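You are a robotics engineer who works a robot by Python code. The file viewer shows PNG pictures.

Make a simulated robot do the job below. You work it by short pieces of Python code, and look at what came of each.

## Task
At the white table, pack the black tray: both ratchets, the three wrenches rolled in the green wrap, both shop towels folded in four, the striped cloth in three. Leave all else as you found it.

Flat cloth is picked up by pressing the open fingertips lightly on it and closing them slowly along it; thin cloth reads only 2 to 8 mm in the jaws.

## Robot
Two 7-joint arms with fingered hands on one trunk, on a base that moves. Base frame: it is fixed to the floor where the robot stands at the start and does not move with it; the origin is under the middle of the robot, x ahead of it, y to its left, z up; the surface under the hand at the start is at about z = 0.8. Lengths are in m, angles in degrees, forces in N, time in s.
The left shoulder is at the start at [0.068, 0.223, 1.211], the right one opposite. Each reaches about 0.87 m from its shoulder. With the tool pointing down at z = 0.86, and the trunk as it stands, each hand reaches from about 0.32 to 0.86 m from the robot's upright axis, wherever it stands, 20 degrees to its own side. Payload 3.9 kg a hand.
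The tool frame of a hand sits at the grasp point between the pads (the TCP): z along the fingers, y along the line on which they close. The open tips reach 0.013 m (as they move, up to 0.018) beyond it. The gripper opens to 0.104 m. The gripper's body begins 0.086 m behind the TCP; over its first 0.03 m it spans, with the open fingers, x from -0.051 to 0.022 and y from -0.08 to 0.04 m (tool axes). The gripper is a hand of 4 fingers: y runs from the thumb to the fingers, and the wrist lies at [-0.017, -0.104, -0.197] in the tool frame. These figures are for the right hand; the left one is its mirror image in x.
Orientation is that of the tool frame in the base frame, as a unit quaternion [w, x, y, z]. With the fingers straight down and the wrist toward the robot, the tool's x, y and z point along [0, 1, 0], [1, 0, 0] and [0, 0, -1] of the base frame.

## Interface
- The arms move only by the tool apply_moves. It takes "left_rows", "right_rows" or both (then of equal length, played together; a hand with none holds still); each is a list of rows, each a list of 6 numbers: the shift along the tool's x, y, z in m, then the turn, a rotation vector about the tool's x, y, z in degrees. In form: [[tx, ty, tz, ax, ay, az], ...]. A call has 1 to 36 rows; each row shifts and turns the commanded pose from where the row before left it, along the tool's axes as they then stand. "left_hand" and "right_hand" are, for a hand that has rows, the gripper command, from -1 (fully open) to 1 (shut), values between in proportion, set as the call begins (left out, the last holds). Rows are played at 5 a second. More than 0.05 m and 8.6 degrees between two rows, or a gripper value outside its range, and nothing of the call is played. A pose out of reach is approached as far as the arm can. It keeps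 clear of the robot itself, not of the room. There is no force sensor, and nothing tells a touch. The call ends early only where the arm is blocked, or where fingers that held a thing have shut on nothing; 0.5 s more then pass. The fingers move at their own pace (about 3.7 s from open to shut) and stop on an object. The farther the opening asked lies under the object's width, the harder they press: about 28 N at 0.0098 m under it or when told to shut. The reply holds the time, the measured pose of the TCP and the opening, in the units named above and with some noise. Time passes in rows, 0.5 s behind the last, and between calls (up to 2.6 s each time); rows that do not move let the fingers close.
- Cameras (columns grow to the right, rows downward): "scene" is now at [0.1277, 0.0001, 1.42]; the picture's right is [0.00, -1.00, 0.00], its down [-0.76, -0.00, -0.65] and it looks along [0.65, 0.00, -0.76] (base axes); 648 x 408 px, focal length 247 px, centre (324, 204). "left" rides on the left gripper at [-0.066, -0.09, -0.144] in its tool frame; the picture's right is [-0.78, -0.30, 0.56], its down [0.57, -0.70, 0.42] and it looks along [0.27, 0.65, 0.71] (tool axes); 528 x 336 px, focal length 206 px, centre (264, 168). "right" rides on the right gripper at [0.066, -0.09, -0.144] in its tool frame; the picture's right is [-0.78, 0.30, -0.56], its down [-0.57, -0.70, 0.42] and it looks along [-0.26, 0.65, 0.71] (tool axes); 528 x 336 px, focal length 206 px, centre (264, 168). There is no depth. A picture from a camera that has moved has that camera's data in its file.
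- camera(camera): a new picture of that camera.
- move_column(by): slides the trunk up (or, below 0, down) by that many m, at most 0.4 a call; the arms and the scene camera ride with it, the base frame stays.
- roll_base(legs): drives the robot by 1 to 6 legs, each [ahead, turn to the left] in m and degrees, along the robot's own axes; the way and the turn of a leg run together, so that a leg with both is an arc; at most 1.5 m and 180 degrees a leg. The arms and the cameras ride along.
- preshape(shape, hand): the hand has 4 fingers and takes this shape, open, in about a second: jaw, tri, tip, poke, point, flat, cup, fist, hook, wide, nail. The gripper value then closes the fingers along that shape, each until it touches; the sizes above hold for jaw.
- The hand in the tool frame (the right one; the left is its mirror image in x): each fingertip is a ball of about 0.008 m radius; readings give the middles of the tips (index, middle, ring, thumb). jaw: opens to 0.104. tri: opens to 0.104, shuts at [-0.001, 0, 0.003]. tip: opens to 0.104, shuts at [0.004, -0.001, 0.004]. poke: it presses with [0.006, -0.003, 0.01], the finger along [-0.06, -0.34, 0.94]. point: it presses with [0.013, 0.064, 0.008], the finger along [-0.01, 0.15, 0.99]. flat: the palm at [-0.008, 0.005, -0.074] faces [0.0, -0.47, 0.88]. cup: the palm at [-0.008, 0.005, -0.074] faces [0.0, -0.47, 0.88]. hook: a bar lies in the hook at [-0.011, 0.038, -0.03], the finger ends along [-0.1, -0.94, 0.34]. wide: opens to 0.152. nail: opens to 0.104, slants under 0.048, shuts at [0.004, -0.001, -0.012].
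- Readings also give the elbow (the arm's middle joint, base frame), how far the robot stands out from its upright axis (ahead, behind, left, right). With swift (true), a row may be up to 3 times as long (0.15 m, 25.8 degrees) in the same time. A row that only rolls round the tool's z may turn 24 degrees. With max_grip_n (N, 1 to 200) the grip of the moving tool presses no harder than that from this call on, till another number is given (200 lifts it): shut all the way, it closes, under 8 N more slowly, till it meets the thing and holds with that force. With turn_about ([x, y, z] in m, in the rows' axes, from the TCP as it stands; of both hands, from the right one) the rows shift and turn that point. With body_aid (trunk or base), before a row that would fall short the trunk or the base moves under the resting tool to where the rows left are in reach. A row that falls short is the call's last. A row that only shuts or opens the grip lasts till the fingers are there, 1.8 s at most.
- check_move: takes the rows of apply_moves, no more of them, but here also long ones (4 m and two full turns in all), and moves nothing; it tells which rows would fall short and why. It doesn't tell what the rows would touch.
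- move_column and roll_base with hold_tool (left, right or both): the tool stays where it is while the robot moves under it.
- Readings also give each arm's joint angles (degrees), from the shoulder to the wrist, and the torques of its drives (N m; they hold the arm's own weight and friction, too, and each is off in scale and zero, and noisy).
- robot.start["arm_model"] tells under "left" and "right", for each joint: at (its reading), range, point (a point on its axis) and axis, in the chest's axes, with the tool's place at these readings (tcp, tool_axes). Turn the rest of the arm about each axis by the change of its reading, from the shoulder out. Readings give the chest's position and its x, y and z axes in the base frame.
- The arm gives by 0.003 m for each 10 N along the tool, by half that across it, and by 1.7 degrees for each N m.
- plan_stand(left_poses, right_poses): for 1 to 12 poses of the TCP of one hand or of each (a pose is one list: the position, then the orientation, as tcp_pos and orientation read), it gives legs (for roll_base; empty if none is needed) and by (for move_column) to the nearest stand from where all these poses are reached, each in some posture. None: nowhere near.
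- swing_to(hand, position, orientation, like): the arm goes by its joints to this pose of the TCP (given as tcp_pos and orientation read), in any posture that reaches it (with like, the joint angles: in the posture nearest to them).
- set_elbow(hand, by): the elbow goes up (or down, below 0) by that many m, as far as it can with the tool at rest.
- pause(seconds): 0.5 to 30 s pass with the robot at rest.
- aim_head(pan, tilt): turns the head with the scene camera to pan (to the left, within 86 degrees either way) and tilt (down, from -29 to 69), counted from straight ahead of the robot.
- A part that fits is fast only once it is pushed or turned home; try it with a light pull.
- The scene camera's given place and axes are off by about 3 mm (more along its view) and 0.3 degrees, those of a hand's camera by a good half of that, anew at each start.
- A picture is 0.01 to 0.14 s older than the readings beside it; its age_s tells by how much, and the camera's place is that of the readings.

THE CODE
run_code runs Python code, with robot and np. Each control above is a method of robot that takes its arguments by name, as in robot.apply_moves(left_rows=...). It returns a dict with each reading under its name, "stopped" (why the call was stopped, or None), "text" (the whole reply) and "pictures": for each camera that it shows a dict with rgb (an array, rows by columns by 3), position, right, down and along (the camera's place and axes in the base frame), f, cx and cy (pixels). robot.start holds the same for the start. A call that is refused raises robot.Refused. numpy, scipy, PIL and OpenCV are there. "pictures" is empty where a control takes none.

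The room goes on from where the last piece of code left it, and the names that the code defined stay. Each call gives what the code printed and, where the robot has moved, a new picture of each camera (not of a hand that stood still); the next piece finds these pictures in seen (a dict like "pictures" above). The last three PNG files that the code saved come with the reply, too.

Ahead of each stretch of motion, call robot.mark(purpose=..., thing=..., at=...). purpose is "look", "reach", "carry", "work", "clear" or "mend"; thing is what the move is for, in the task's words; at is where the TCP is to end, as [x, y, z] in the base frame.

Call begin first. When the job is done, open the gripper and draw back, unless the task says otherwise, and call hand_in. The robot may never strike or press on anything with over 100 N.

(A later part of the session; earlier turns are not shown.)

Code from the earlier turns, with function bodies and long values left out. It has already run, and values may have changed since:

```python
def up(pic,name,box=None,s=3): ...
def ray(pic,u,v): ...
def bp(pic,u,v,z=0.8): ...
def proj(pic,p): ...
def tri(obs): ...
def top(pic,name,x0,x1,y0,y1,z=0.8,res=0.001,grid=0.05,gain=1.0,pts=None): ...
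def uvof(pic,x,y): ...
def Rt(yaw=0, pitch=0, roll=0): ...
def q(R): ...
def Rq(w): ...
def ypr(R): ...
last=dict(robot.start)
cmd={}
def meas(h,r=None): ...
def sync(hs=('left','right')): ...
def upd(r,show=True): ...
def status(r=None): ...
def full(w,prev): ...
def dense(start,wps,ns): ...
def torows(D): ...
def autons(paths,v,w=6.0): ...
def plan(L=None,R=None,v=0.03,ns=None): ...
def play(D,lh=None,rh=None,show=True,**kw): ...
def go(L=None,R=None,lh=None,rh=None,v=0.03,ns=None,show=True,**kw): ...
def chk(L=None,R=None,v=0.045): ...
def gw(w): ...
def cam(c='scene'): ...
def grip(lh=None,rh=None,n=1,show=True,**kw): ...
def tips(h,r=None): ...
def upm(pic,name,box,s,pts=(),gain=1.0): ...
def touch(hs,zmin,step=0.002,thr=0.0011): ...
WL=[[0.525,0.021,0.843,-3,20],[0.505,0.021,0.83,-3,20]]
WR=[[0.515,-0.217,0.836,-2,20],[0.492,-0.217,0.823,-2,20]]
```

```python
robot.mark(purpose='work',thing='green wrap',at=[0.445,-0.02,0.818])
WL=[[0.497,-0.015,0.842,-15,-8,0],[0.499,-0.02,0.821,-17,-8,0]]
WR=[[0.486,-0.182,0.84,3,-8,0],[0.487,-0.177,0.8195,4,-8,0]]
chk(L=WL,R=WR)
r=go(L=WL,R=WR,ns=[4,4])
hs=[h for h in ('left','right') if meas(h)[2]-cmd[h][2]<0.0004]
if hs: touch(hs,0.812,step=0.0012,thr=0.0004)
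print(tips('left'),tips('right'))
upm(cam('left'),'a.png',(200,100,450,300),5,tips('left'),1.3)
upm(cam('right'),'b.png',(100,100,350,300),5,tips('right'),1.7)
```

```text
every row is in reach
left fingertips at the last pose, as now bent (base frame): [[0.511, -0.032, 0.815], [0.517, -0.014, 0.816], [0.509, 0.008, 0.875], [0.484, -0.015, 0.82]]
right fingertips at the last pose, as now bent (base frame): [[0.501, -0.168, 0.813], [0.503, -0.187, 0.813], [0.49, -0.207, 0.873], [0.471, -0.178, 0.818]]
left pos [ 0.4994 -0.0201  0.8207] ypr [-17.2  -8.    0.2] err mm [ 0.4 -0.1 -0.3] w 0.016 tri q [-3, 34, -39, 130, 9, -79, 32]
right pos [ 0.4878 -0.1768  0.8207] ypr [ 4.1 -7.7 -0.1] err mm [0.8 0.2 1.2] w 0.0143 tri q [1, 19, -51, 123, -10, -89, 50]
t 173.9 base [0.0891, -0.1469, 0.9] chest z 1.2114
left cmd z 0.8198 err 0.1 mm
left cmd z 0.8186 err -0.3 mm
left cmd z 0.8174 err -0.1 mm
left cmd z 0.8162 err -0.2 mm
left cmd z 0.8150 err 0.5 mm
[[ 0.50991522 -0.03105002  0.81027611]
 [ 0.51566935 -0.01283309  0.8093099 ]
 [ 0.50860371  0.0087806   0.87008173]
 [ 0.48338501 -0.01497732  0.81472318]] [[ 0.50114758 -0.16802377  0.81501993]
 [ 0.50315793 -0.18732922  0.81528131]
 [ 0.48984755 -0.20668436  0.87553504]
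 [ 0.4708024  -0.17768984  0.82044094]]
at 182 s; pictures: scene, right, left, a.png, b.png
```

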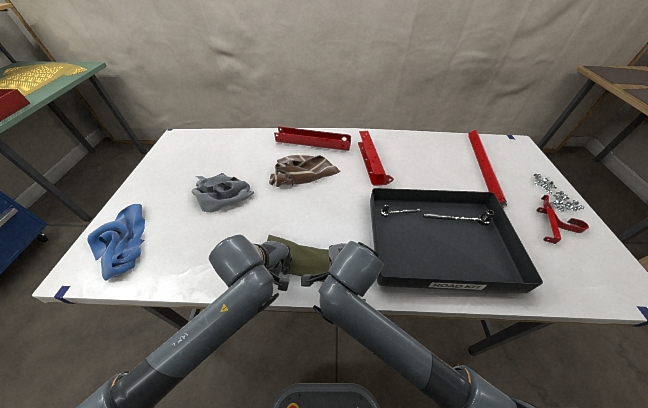

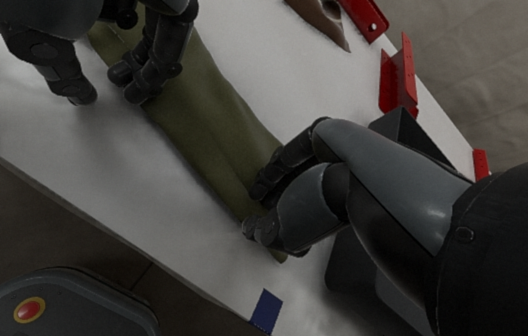

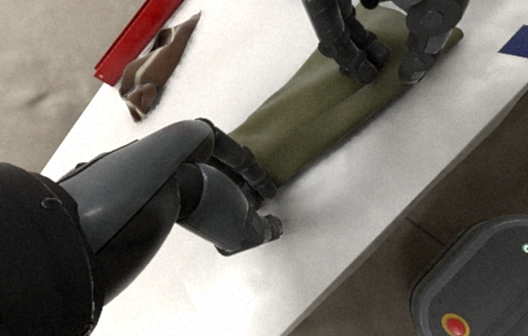

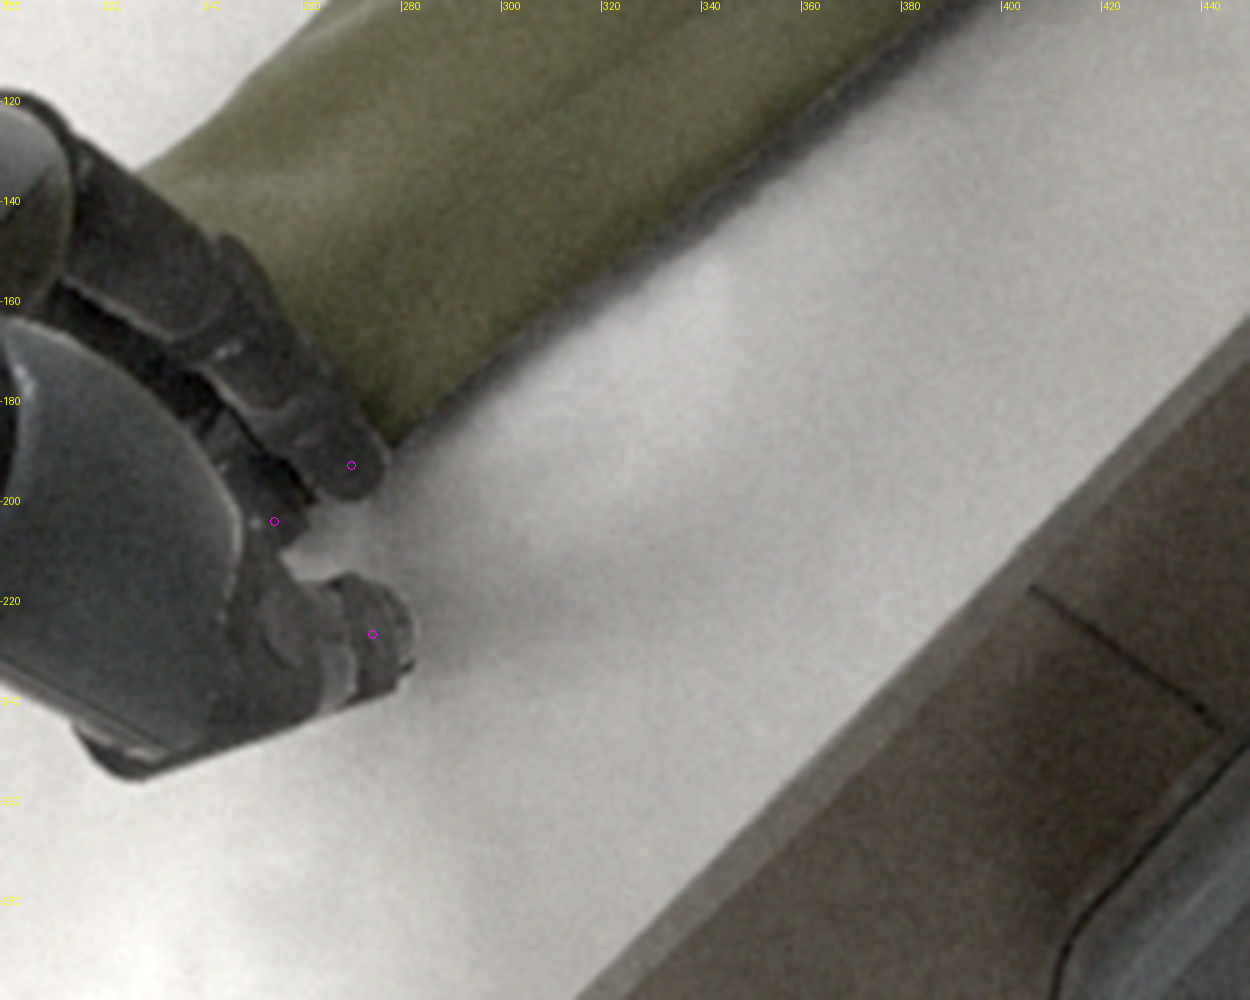

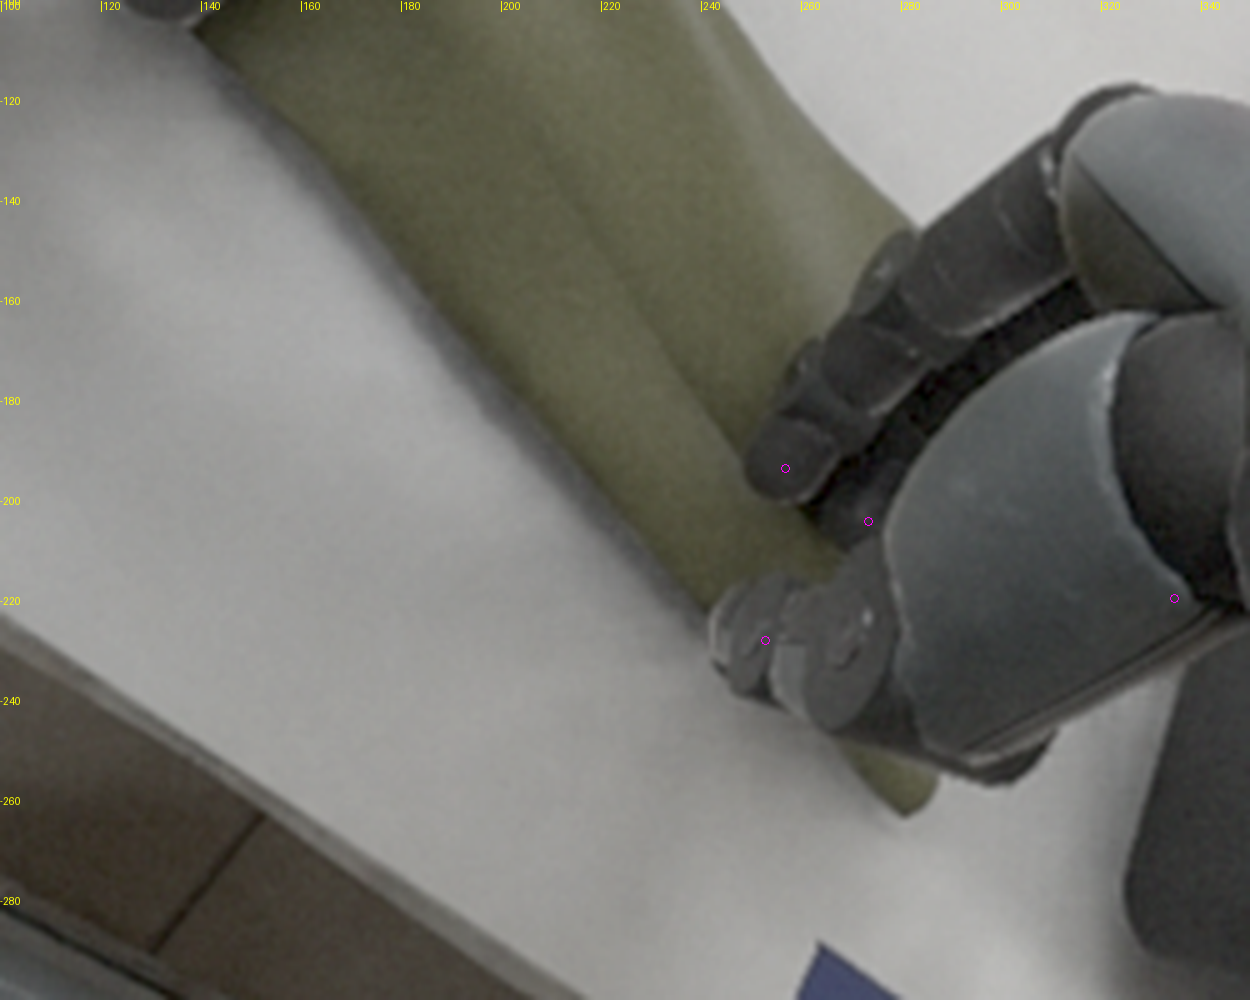

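```python
top(seen['left'],'b.png',0.44,0.66,-0.28,0.08,z=0.81,res=0.0003,grid=0.01,pts=tips('left'))
top(seen['right'],'c.png',0.44,0.66,-0.28,0.08,z=0.806,res=0.0003,grid=0.01,gain=1.4,pts=tips('right'))
upm(seen['scene'],'a.png',(245,200,375,300),10,[],1.5)
```

```text
at 182 s; pictures: b.png, c.png, a.png
```

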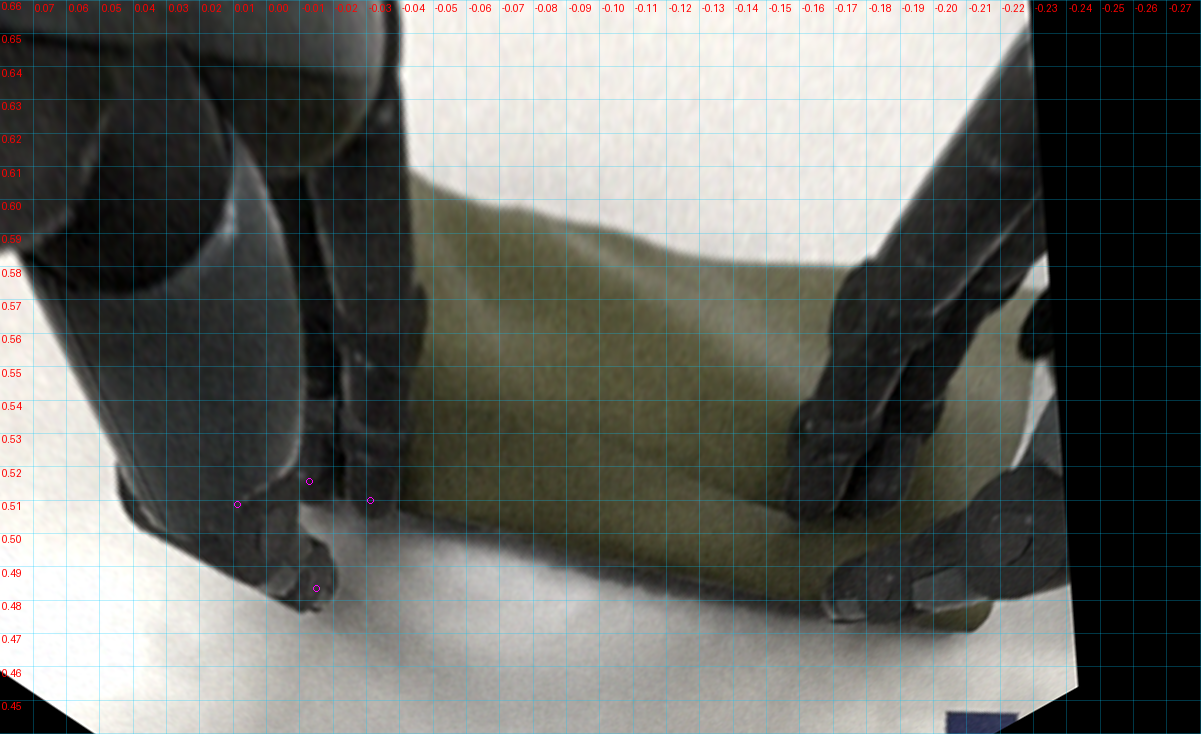

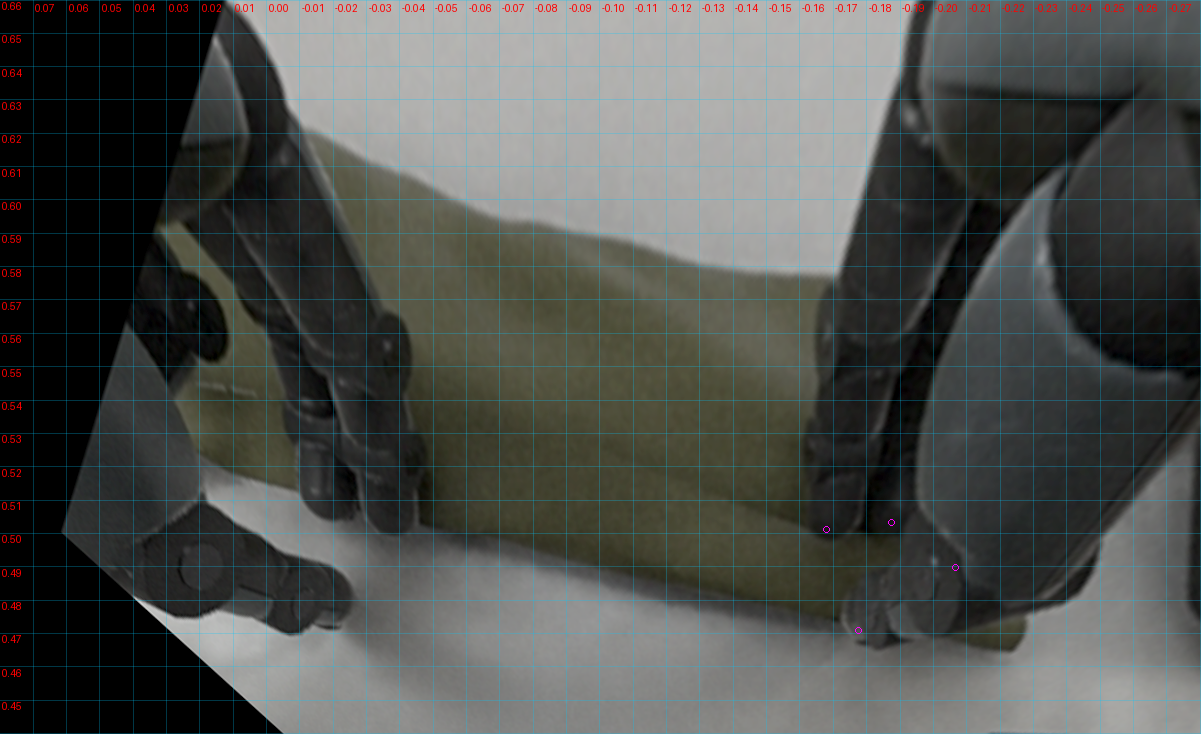

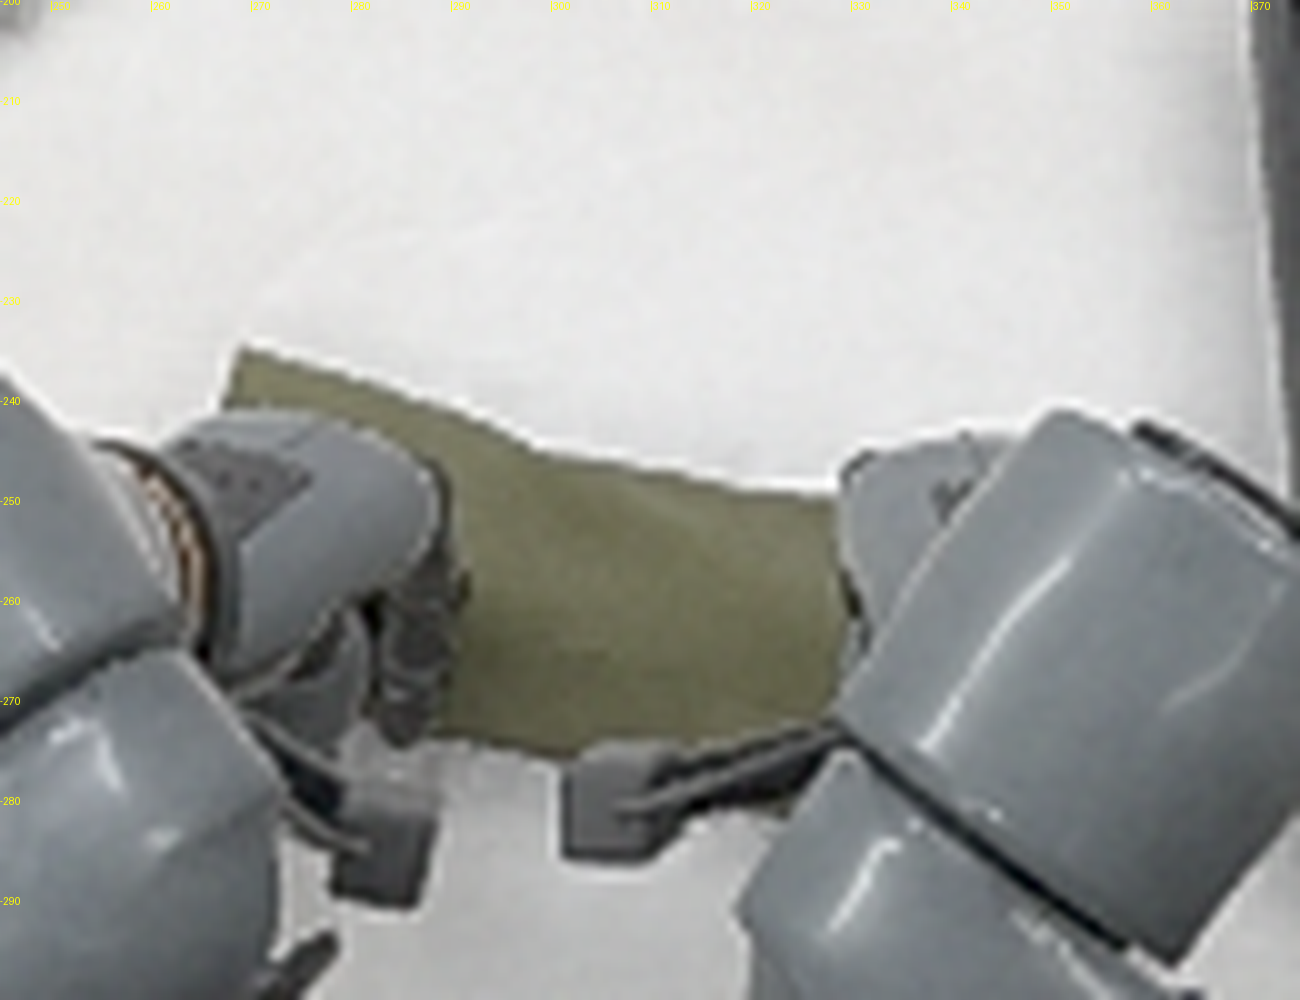

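```python
robot.mark(purpose='mend',thing='green wrap',at=[0.55,0.07,0.87])
WL=[[0.495,-0.015,0.852,-22,-6,0],[0.53,0.04,0.875,-55,0,0],[0.56,0.075,0.865,-85,10,0]]
WR=[[0.485,-0.18,0.856,10,-6,0],[0.505,-0.215,0.885,48,0,0],[0.52,-0.25,0.885,80,10,0]]
chk(L=WL,R=WR)
r=go(L=WL,R=WR,ns=[3,5,5],lh=gw(0.03),rh=gw(0.03))
upm(cam('left'),'a.png',(200,50,528,336),4,[],1.3)
upm(cam('right'),'b.png',(0,50,330,336),4,[],1.8)
top(cam(),'c.png',0.42,0.68,-0.3,0.12,z=0.808,res=0.0004,grid=0.02,gain=1.3)
```

```text
every row is in reach
left fingertips at the last pose, as now bent (base frame): [[0.554, 0.059, 0.863], [0.573, 0.06, 0.863], [0.589, 0.094, 0.916], [0.559, 0.09, 0.859]]
right fingertips at the last pose, as now bent (base frame): [[0.515, -0.233, 0.883], [0.534, -0.237, 0.883], [0.547, -0.271, 0.936], [0.518, -0.265, 0.878]]
left pos [0.5609 0.0746 0.8641] ypr [-85.2  10.1  -0.1] err mm [ 0.9 -0.4 -0.9] w 0.0305 tri q [10, 53, -14, 110, 95, -75, -61]
right pos [ 0.5214 -0.2504  0.8834] ypr [80.2 10.   0.1] err mm [ 1.4 -0.4 -1.6] w 0.0305 tri q [6, 48, -21, 128, 76, -67, -37]
t 186.7 base [0.0891, -0.1469, 0.9] chest z 1.2113
at 187 s; pictures: scene, right, left, a.png, b.png, c.png
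```

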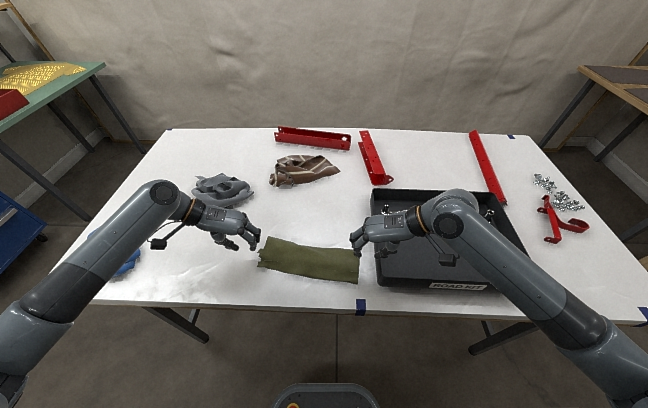

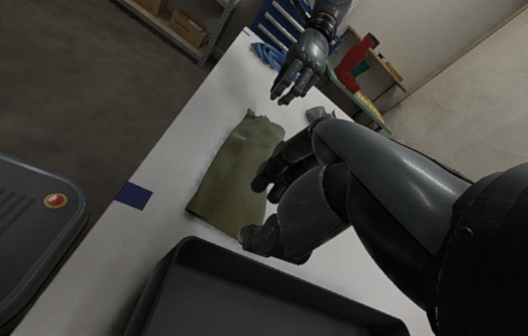

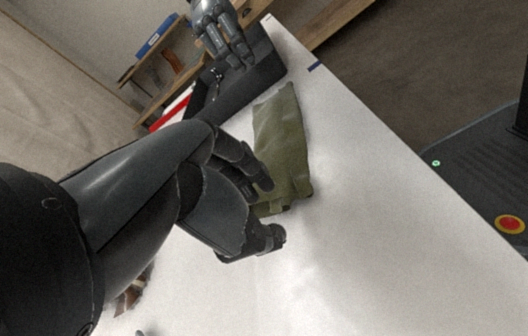

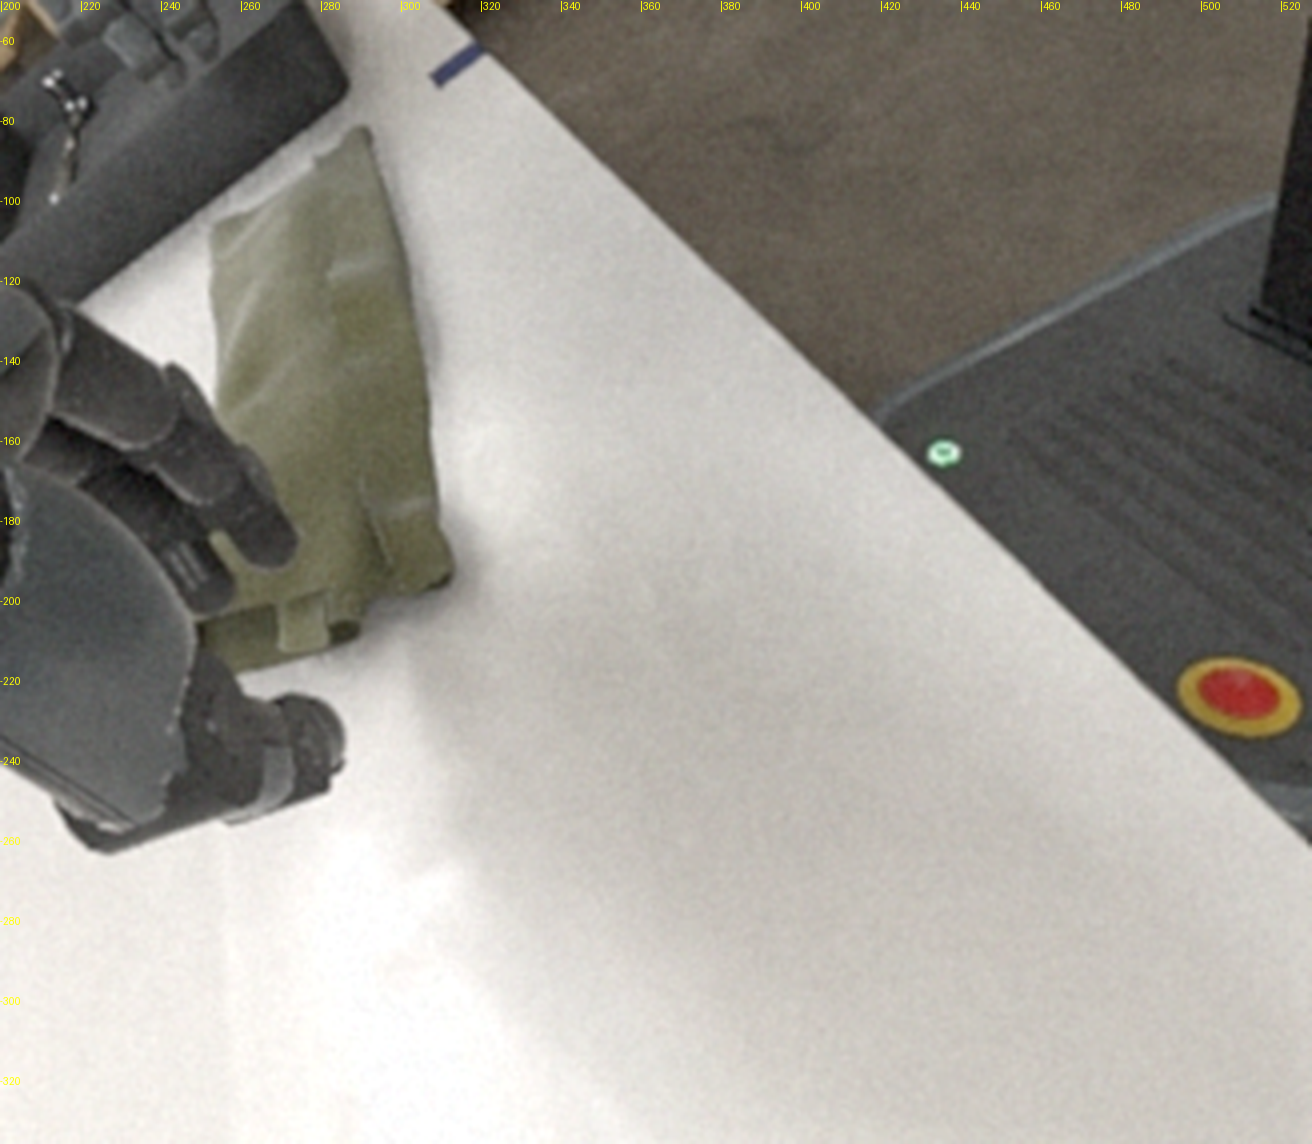

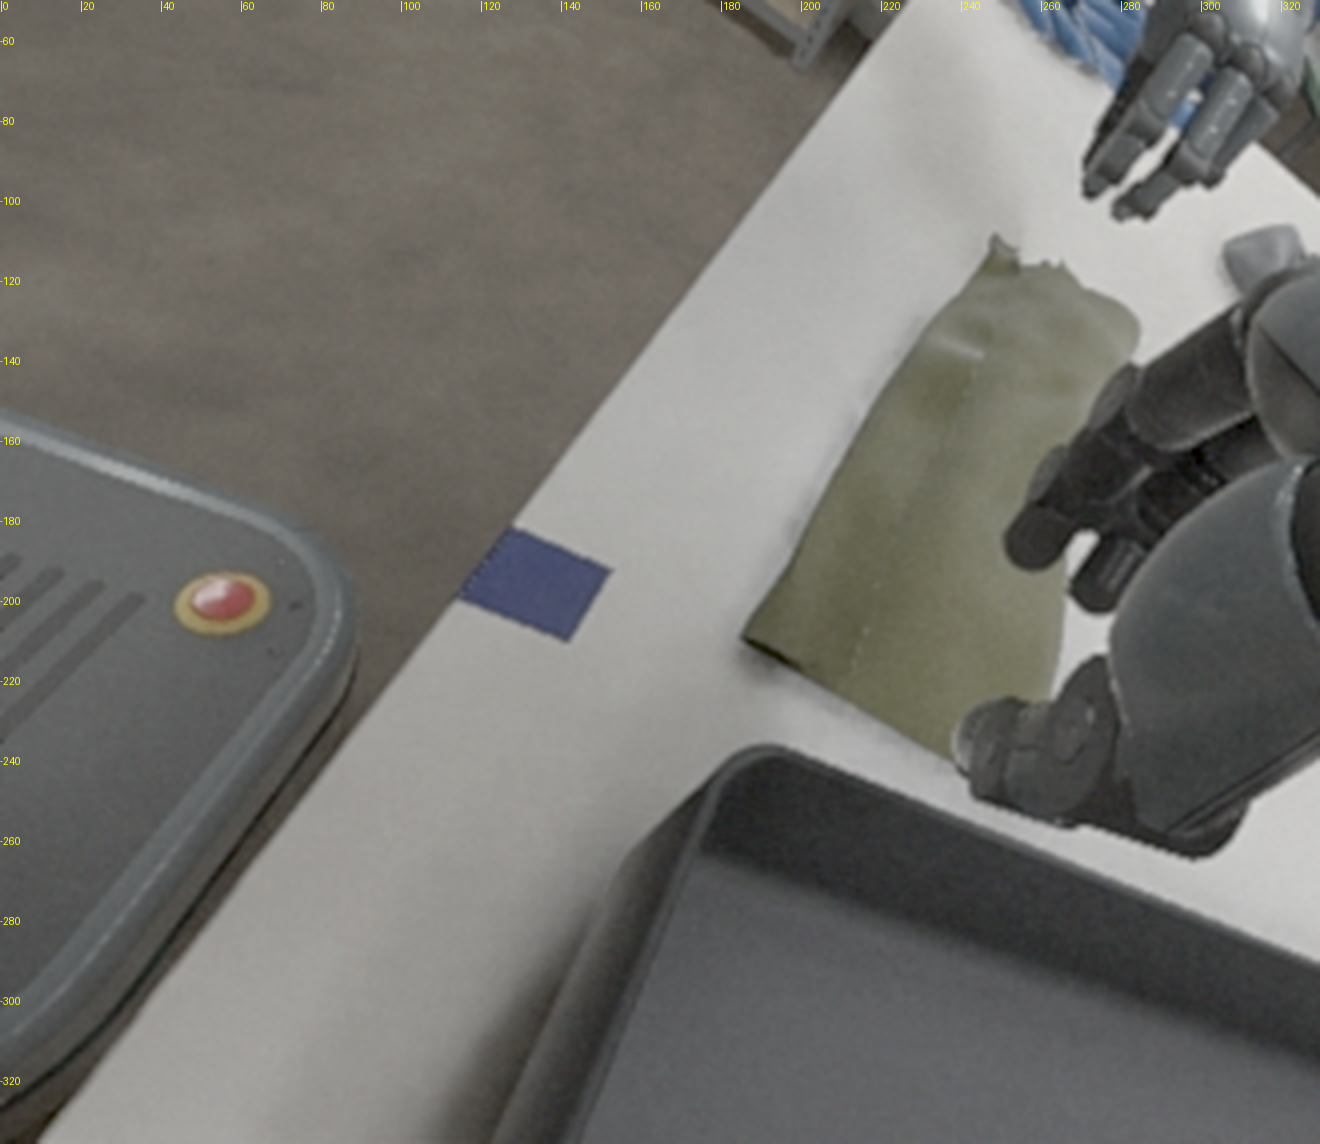

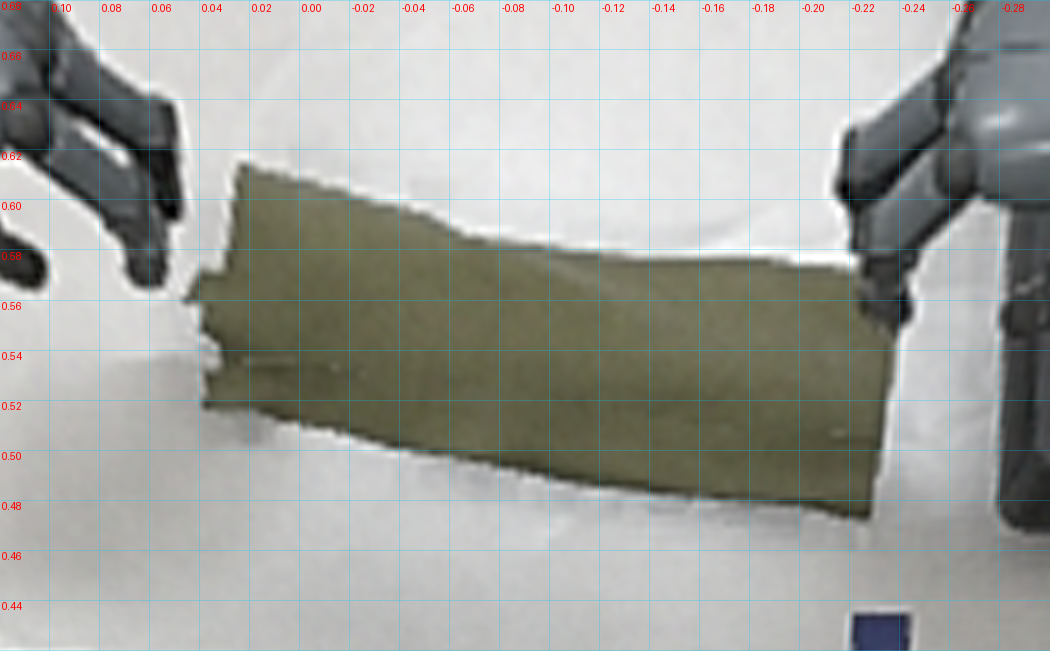

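```python
top(seen['left'],'b.png',0.44,0.66,-0.28,0.08,z=0.808,res=0.0003,grid=0.01,pts=tips('left'))
top(seen['right'],'c.png',0.44,0.66,-0.28,0.08,z=0.805,res=0.0003,grid=0.01,gain=1.6,pts=tips('right'))
def avg(c='scene',n=6):
    ps=[cam(c) for i in range(n)]
    p=dict(ps[-1]); p['rgb']=np.mean([np.array(x['rgb'],float) for x in ps],0); return p
Sa=avg()
def enh(pic,name,box,s,lo=None,hi=None,pts=()):
    a=np.array(pic['rgb'],float); sub=a[box[1]:box[3],box[0]:box[2]]
    lo=np.percentile(sub,1) if lo is None else lo; hi=np.percentile(sub,60) if hi is None else hi
    p=dict(pic); p['rgb']=np.clip((a-lo)/(hi-lo),0,1)*255; upm(p,name,box,s,pts)
enh(Sa,'a.png',(245,225,375,295),10,30,120)
```

```text
at 187 s; pictures: b.png, c.png, a.png
```

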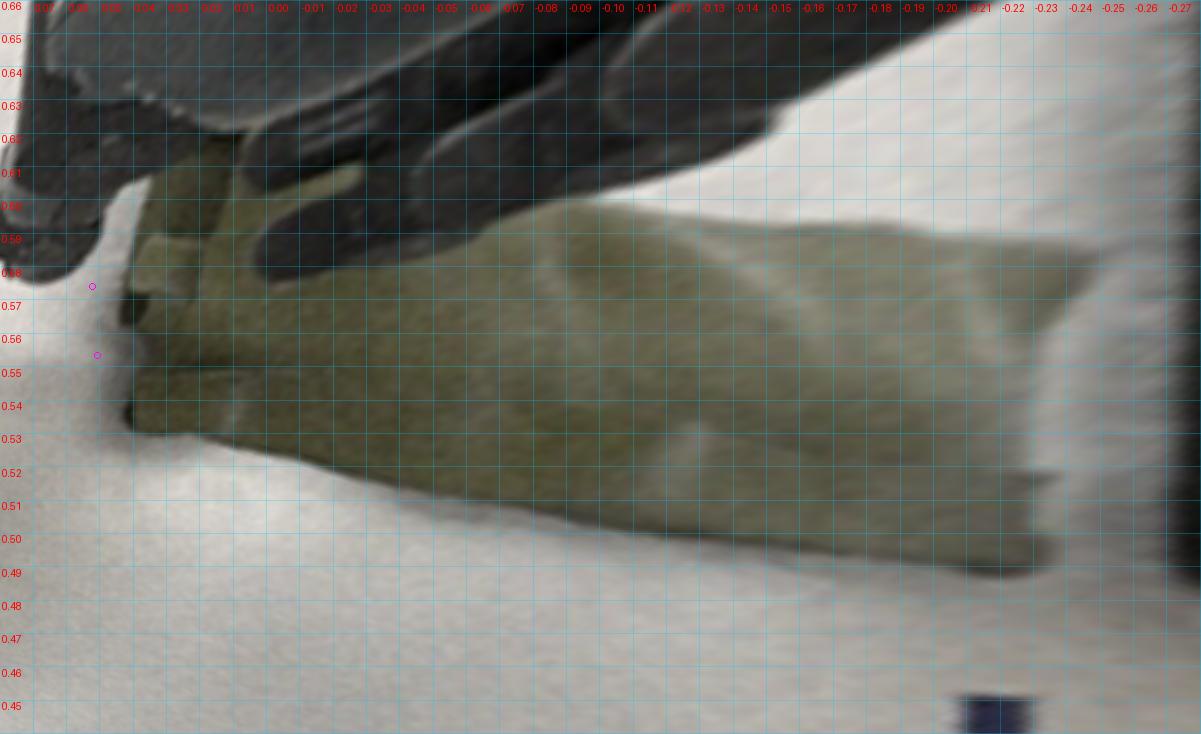

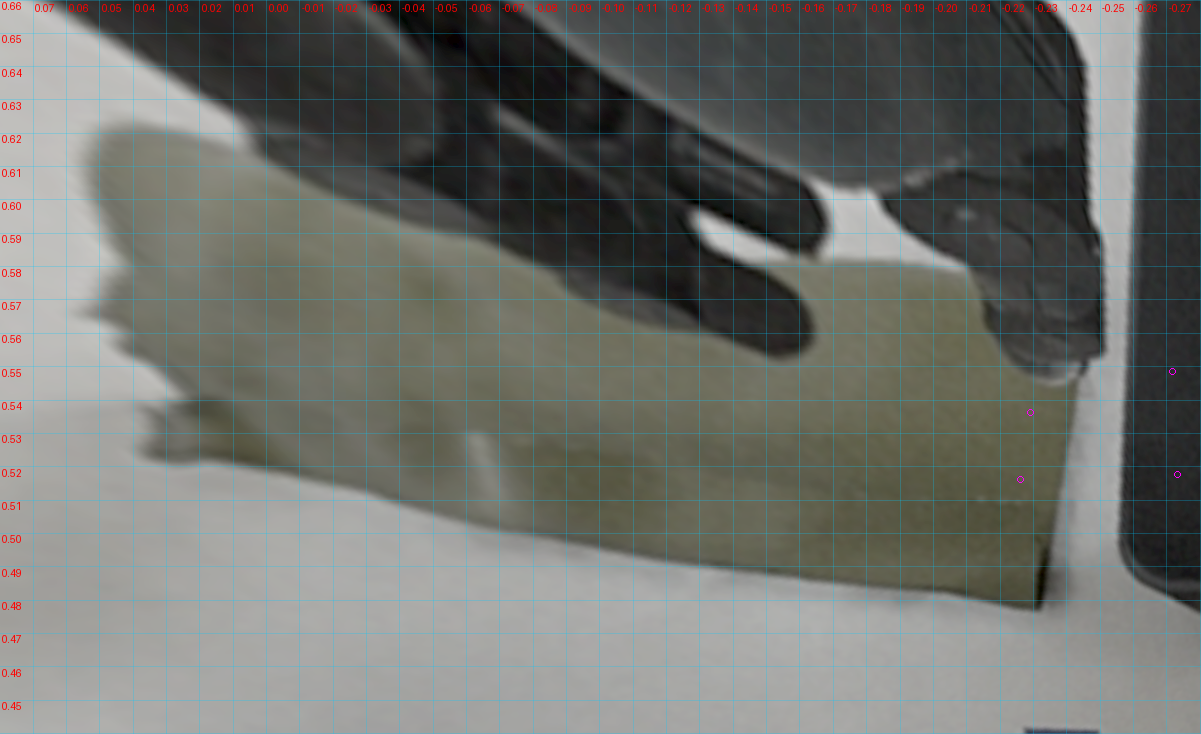

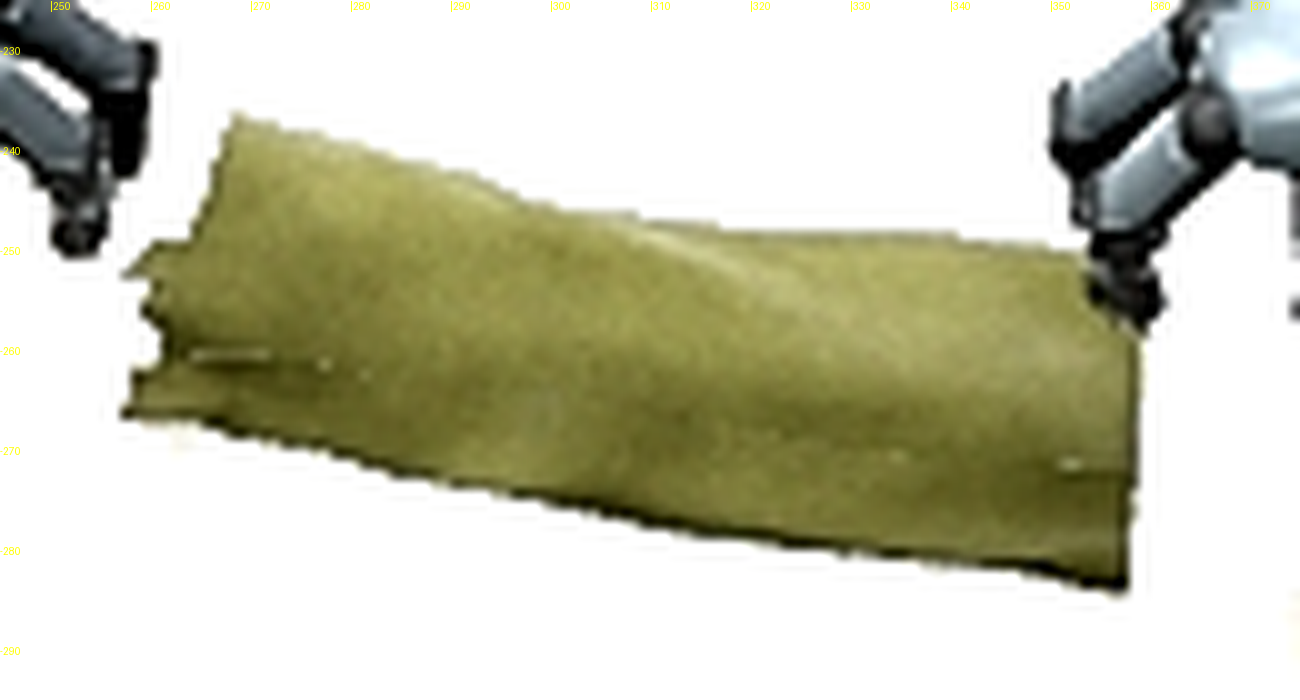

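```python
def tcp_for(p,tool_pt,yp):
    return (np.array(p)-Rt(*yp).apply(tool_pt)).tolist()+list(yp)
th=[0,-0.024,0.003]
pl=tcp_for([0.538,0.008,0.8135],th,[-108,12,0]); pr=tcp_for([0.502,-0.2,0.812],th,[97,12,0])
print(pl,pr)
robot.mark(purpose='work',thing='green wrap',at=[0.47,0.0,0.82])
WL=[[pl[0],pl[1]+0.003,0.845]+pl[3:],pl]; WR=[[pr[0],pr[1]-0.003,0.85]+pr[3:],pr]
chk(L=WL,R=WR)
r=go(L=WL,R=WR,ns=[5,4])
hs=[h for h in ('left','right') if meas(h)[2]-cmd[h][2]<0.0003]
print(tips('left'),tips('right'))
upm(cam('left'),'a.png',(200,120,400,320),5,tips('left'),1.3)
upm(cam('right'),'b.png',(150,120,350,320),5,tips('right'),1.7)
```

```text
[0.530938403178164, -0.013733360284734021, 0.8214243233818277, -108, 12, 0] [0.4992150652432247, -0.17731852656151448, 0.8199243233818277, 97, 12, 0]
every row is in reach
left fingertips at the last pose, as now bent (base frame): [[0.516, -0.033, 0.822], [0.535, -0.04, 0.822], [0.566, -0.006, 0.872], [0.539, 0.008, 0.813]]
right fingertips at the last pose, as now bent (base frame): [[0.488, -0.155, 0.82], [0.508, -0.153, 0.82], [0.532, -0.191, 0.87], [0.503, -0.2, 0.811]]
left pos [ 0.5323 -0.0137  0.8237] ypr [-1.082e+02  1.170e+01  1.000e-01] err mm [1.4 0.  2.3] w 0.0308 tri q [19, 44, -28, 104, 94, -82, -74]
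right pos [ 0.4992 -0.1778  0.8193] ypr [97.  11.7  0.2] err mm [-0.  -0.5 -0.6] w 0.0305 tri q [14, 39, -36, 117, 78, -68, -52]
t 189.0 base [0.0891, -0.1469, 0.9] chest z 1.2116
[[ 0.51601982 -0.03285688  0.8242194 ]
 [ 0.53556384 -0.03936815  0.82428618]
 [ 0.56619895 -0.00654845  0.87541834]
 [ 0.53906287  0.00751415  0.81632141]] [[ 0.48716583 -0.15625069  0.81989658]
 [ 0.50713497 -0.15313124  0.82016529]
 [ 0.53174501 -0.19183135  0.8705223 ]
 [ 0.50219595 -0.2006103   0.81155567]]
at 189 s; pictures: scene, right, left, a.png, b.png
```

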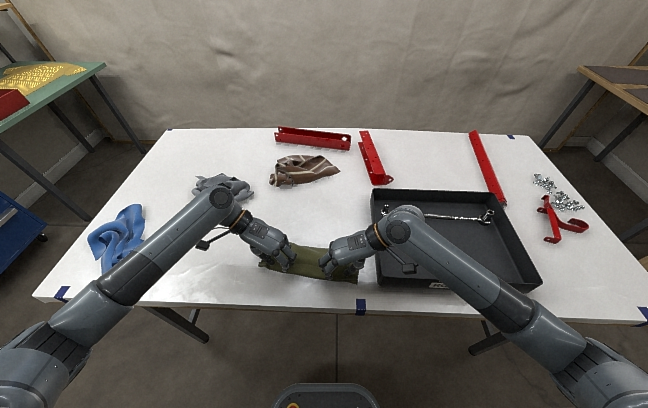

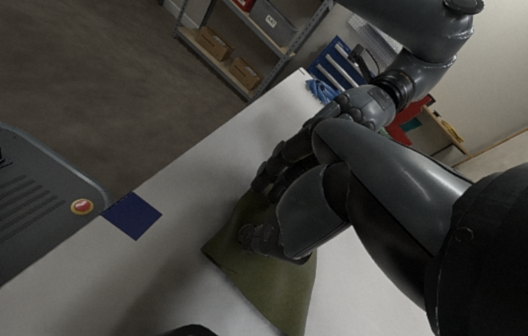

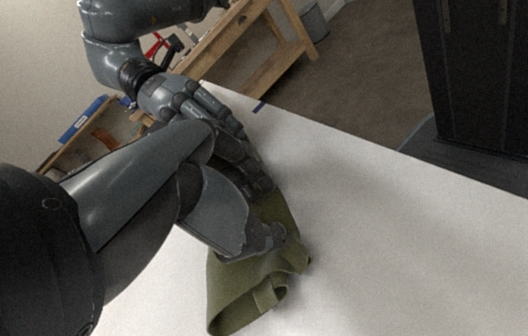

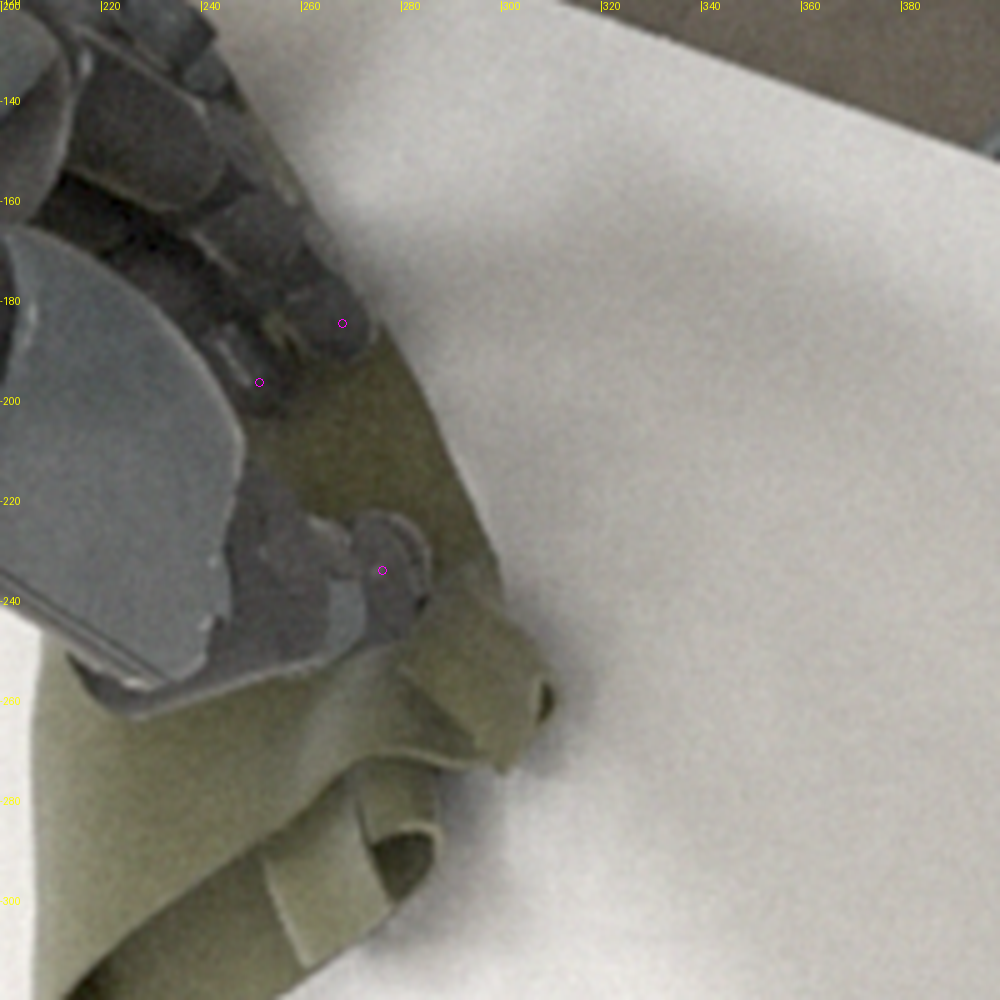

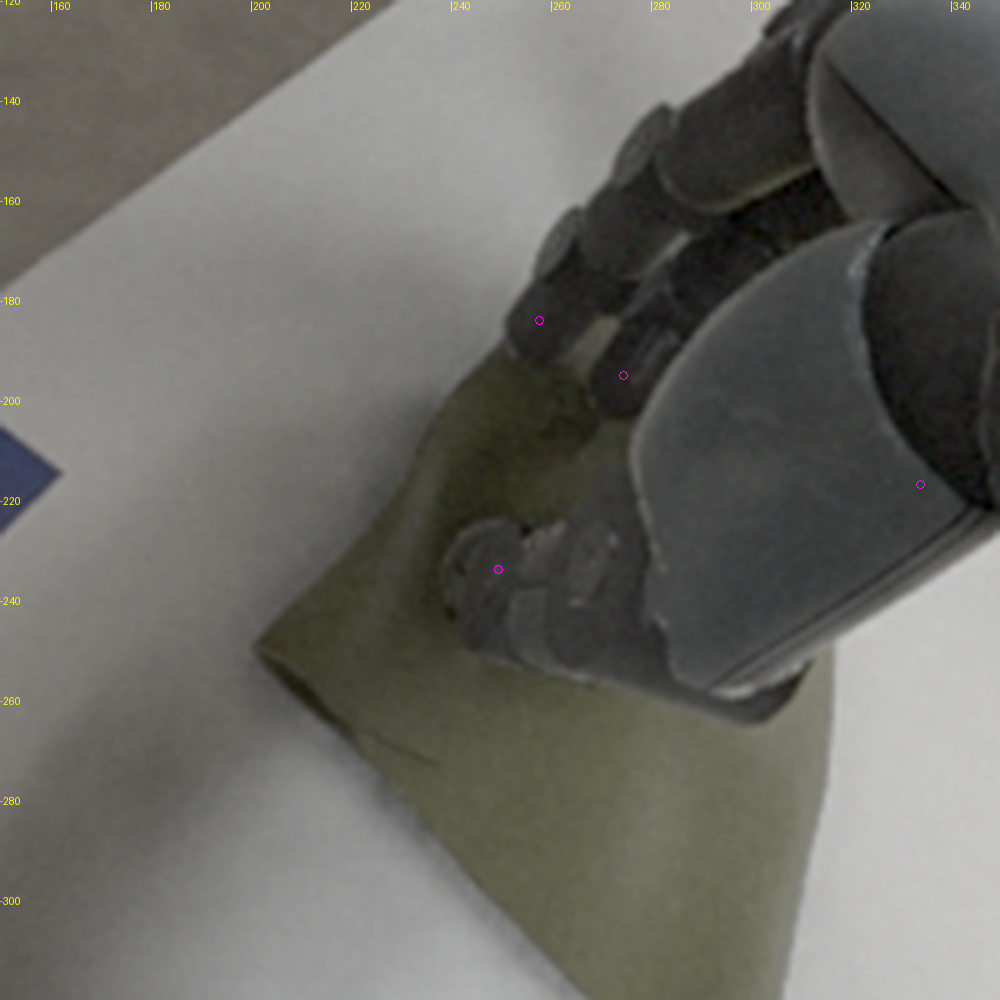

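```python
l,rr=cmd['left'].copy(),cmd['right'].copy()
r=go(L=[[l[0],l[1],l[2]+0.002],[l[0]-0.026,l[1]+0.004,l[2]+0.0012]],R=[[rr[0],rr[1],rr[2]-0.0015],[rr[0]-0.026,rr[1]+0.002,rr[2]-0.002]],ns=[1,5])
upm(cam('left'),'a.png',(170,120,400,336),5,tips('left'),1.3)
upm(cam('right'),'b.png',(150,120,380,336),5,tips('right'),1.7)
enh(avg(),'c.png',(245,225,375,305),10,30,120)
```

```text
left pos [ 0.5066 -0.0101  0.8235] ypr [-1.083e+02  1.170e+01  1.000e-01] err mm [ 1.7 -0.4  0.9] w 0.0311 tri q [15, 46, -27, 109, 94, -82, -73]
right pos [ 0.4738 -0.1753  0.817 ] ypr [97.  11.7  0.1] err mm [ 0.6  0.  -0.9] w 0.0305 tri q [10, 41, -37, 121, 75, -66, -51]
t 190.7 base [0.0891, -0.1469, 0.9] chest z 1.2115
at 191 s; pictures: scene, right, left, a.png, b.png, c.png
```

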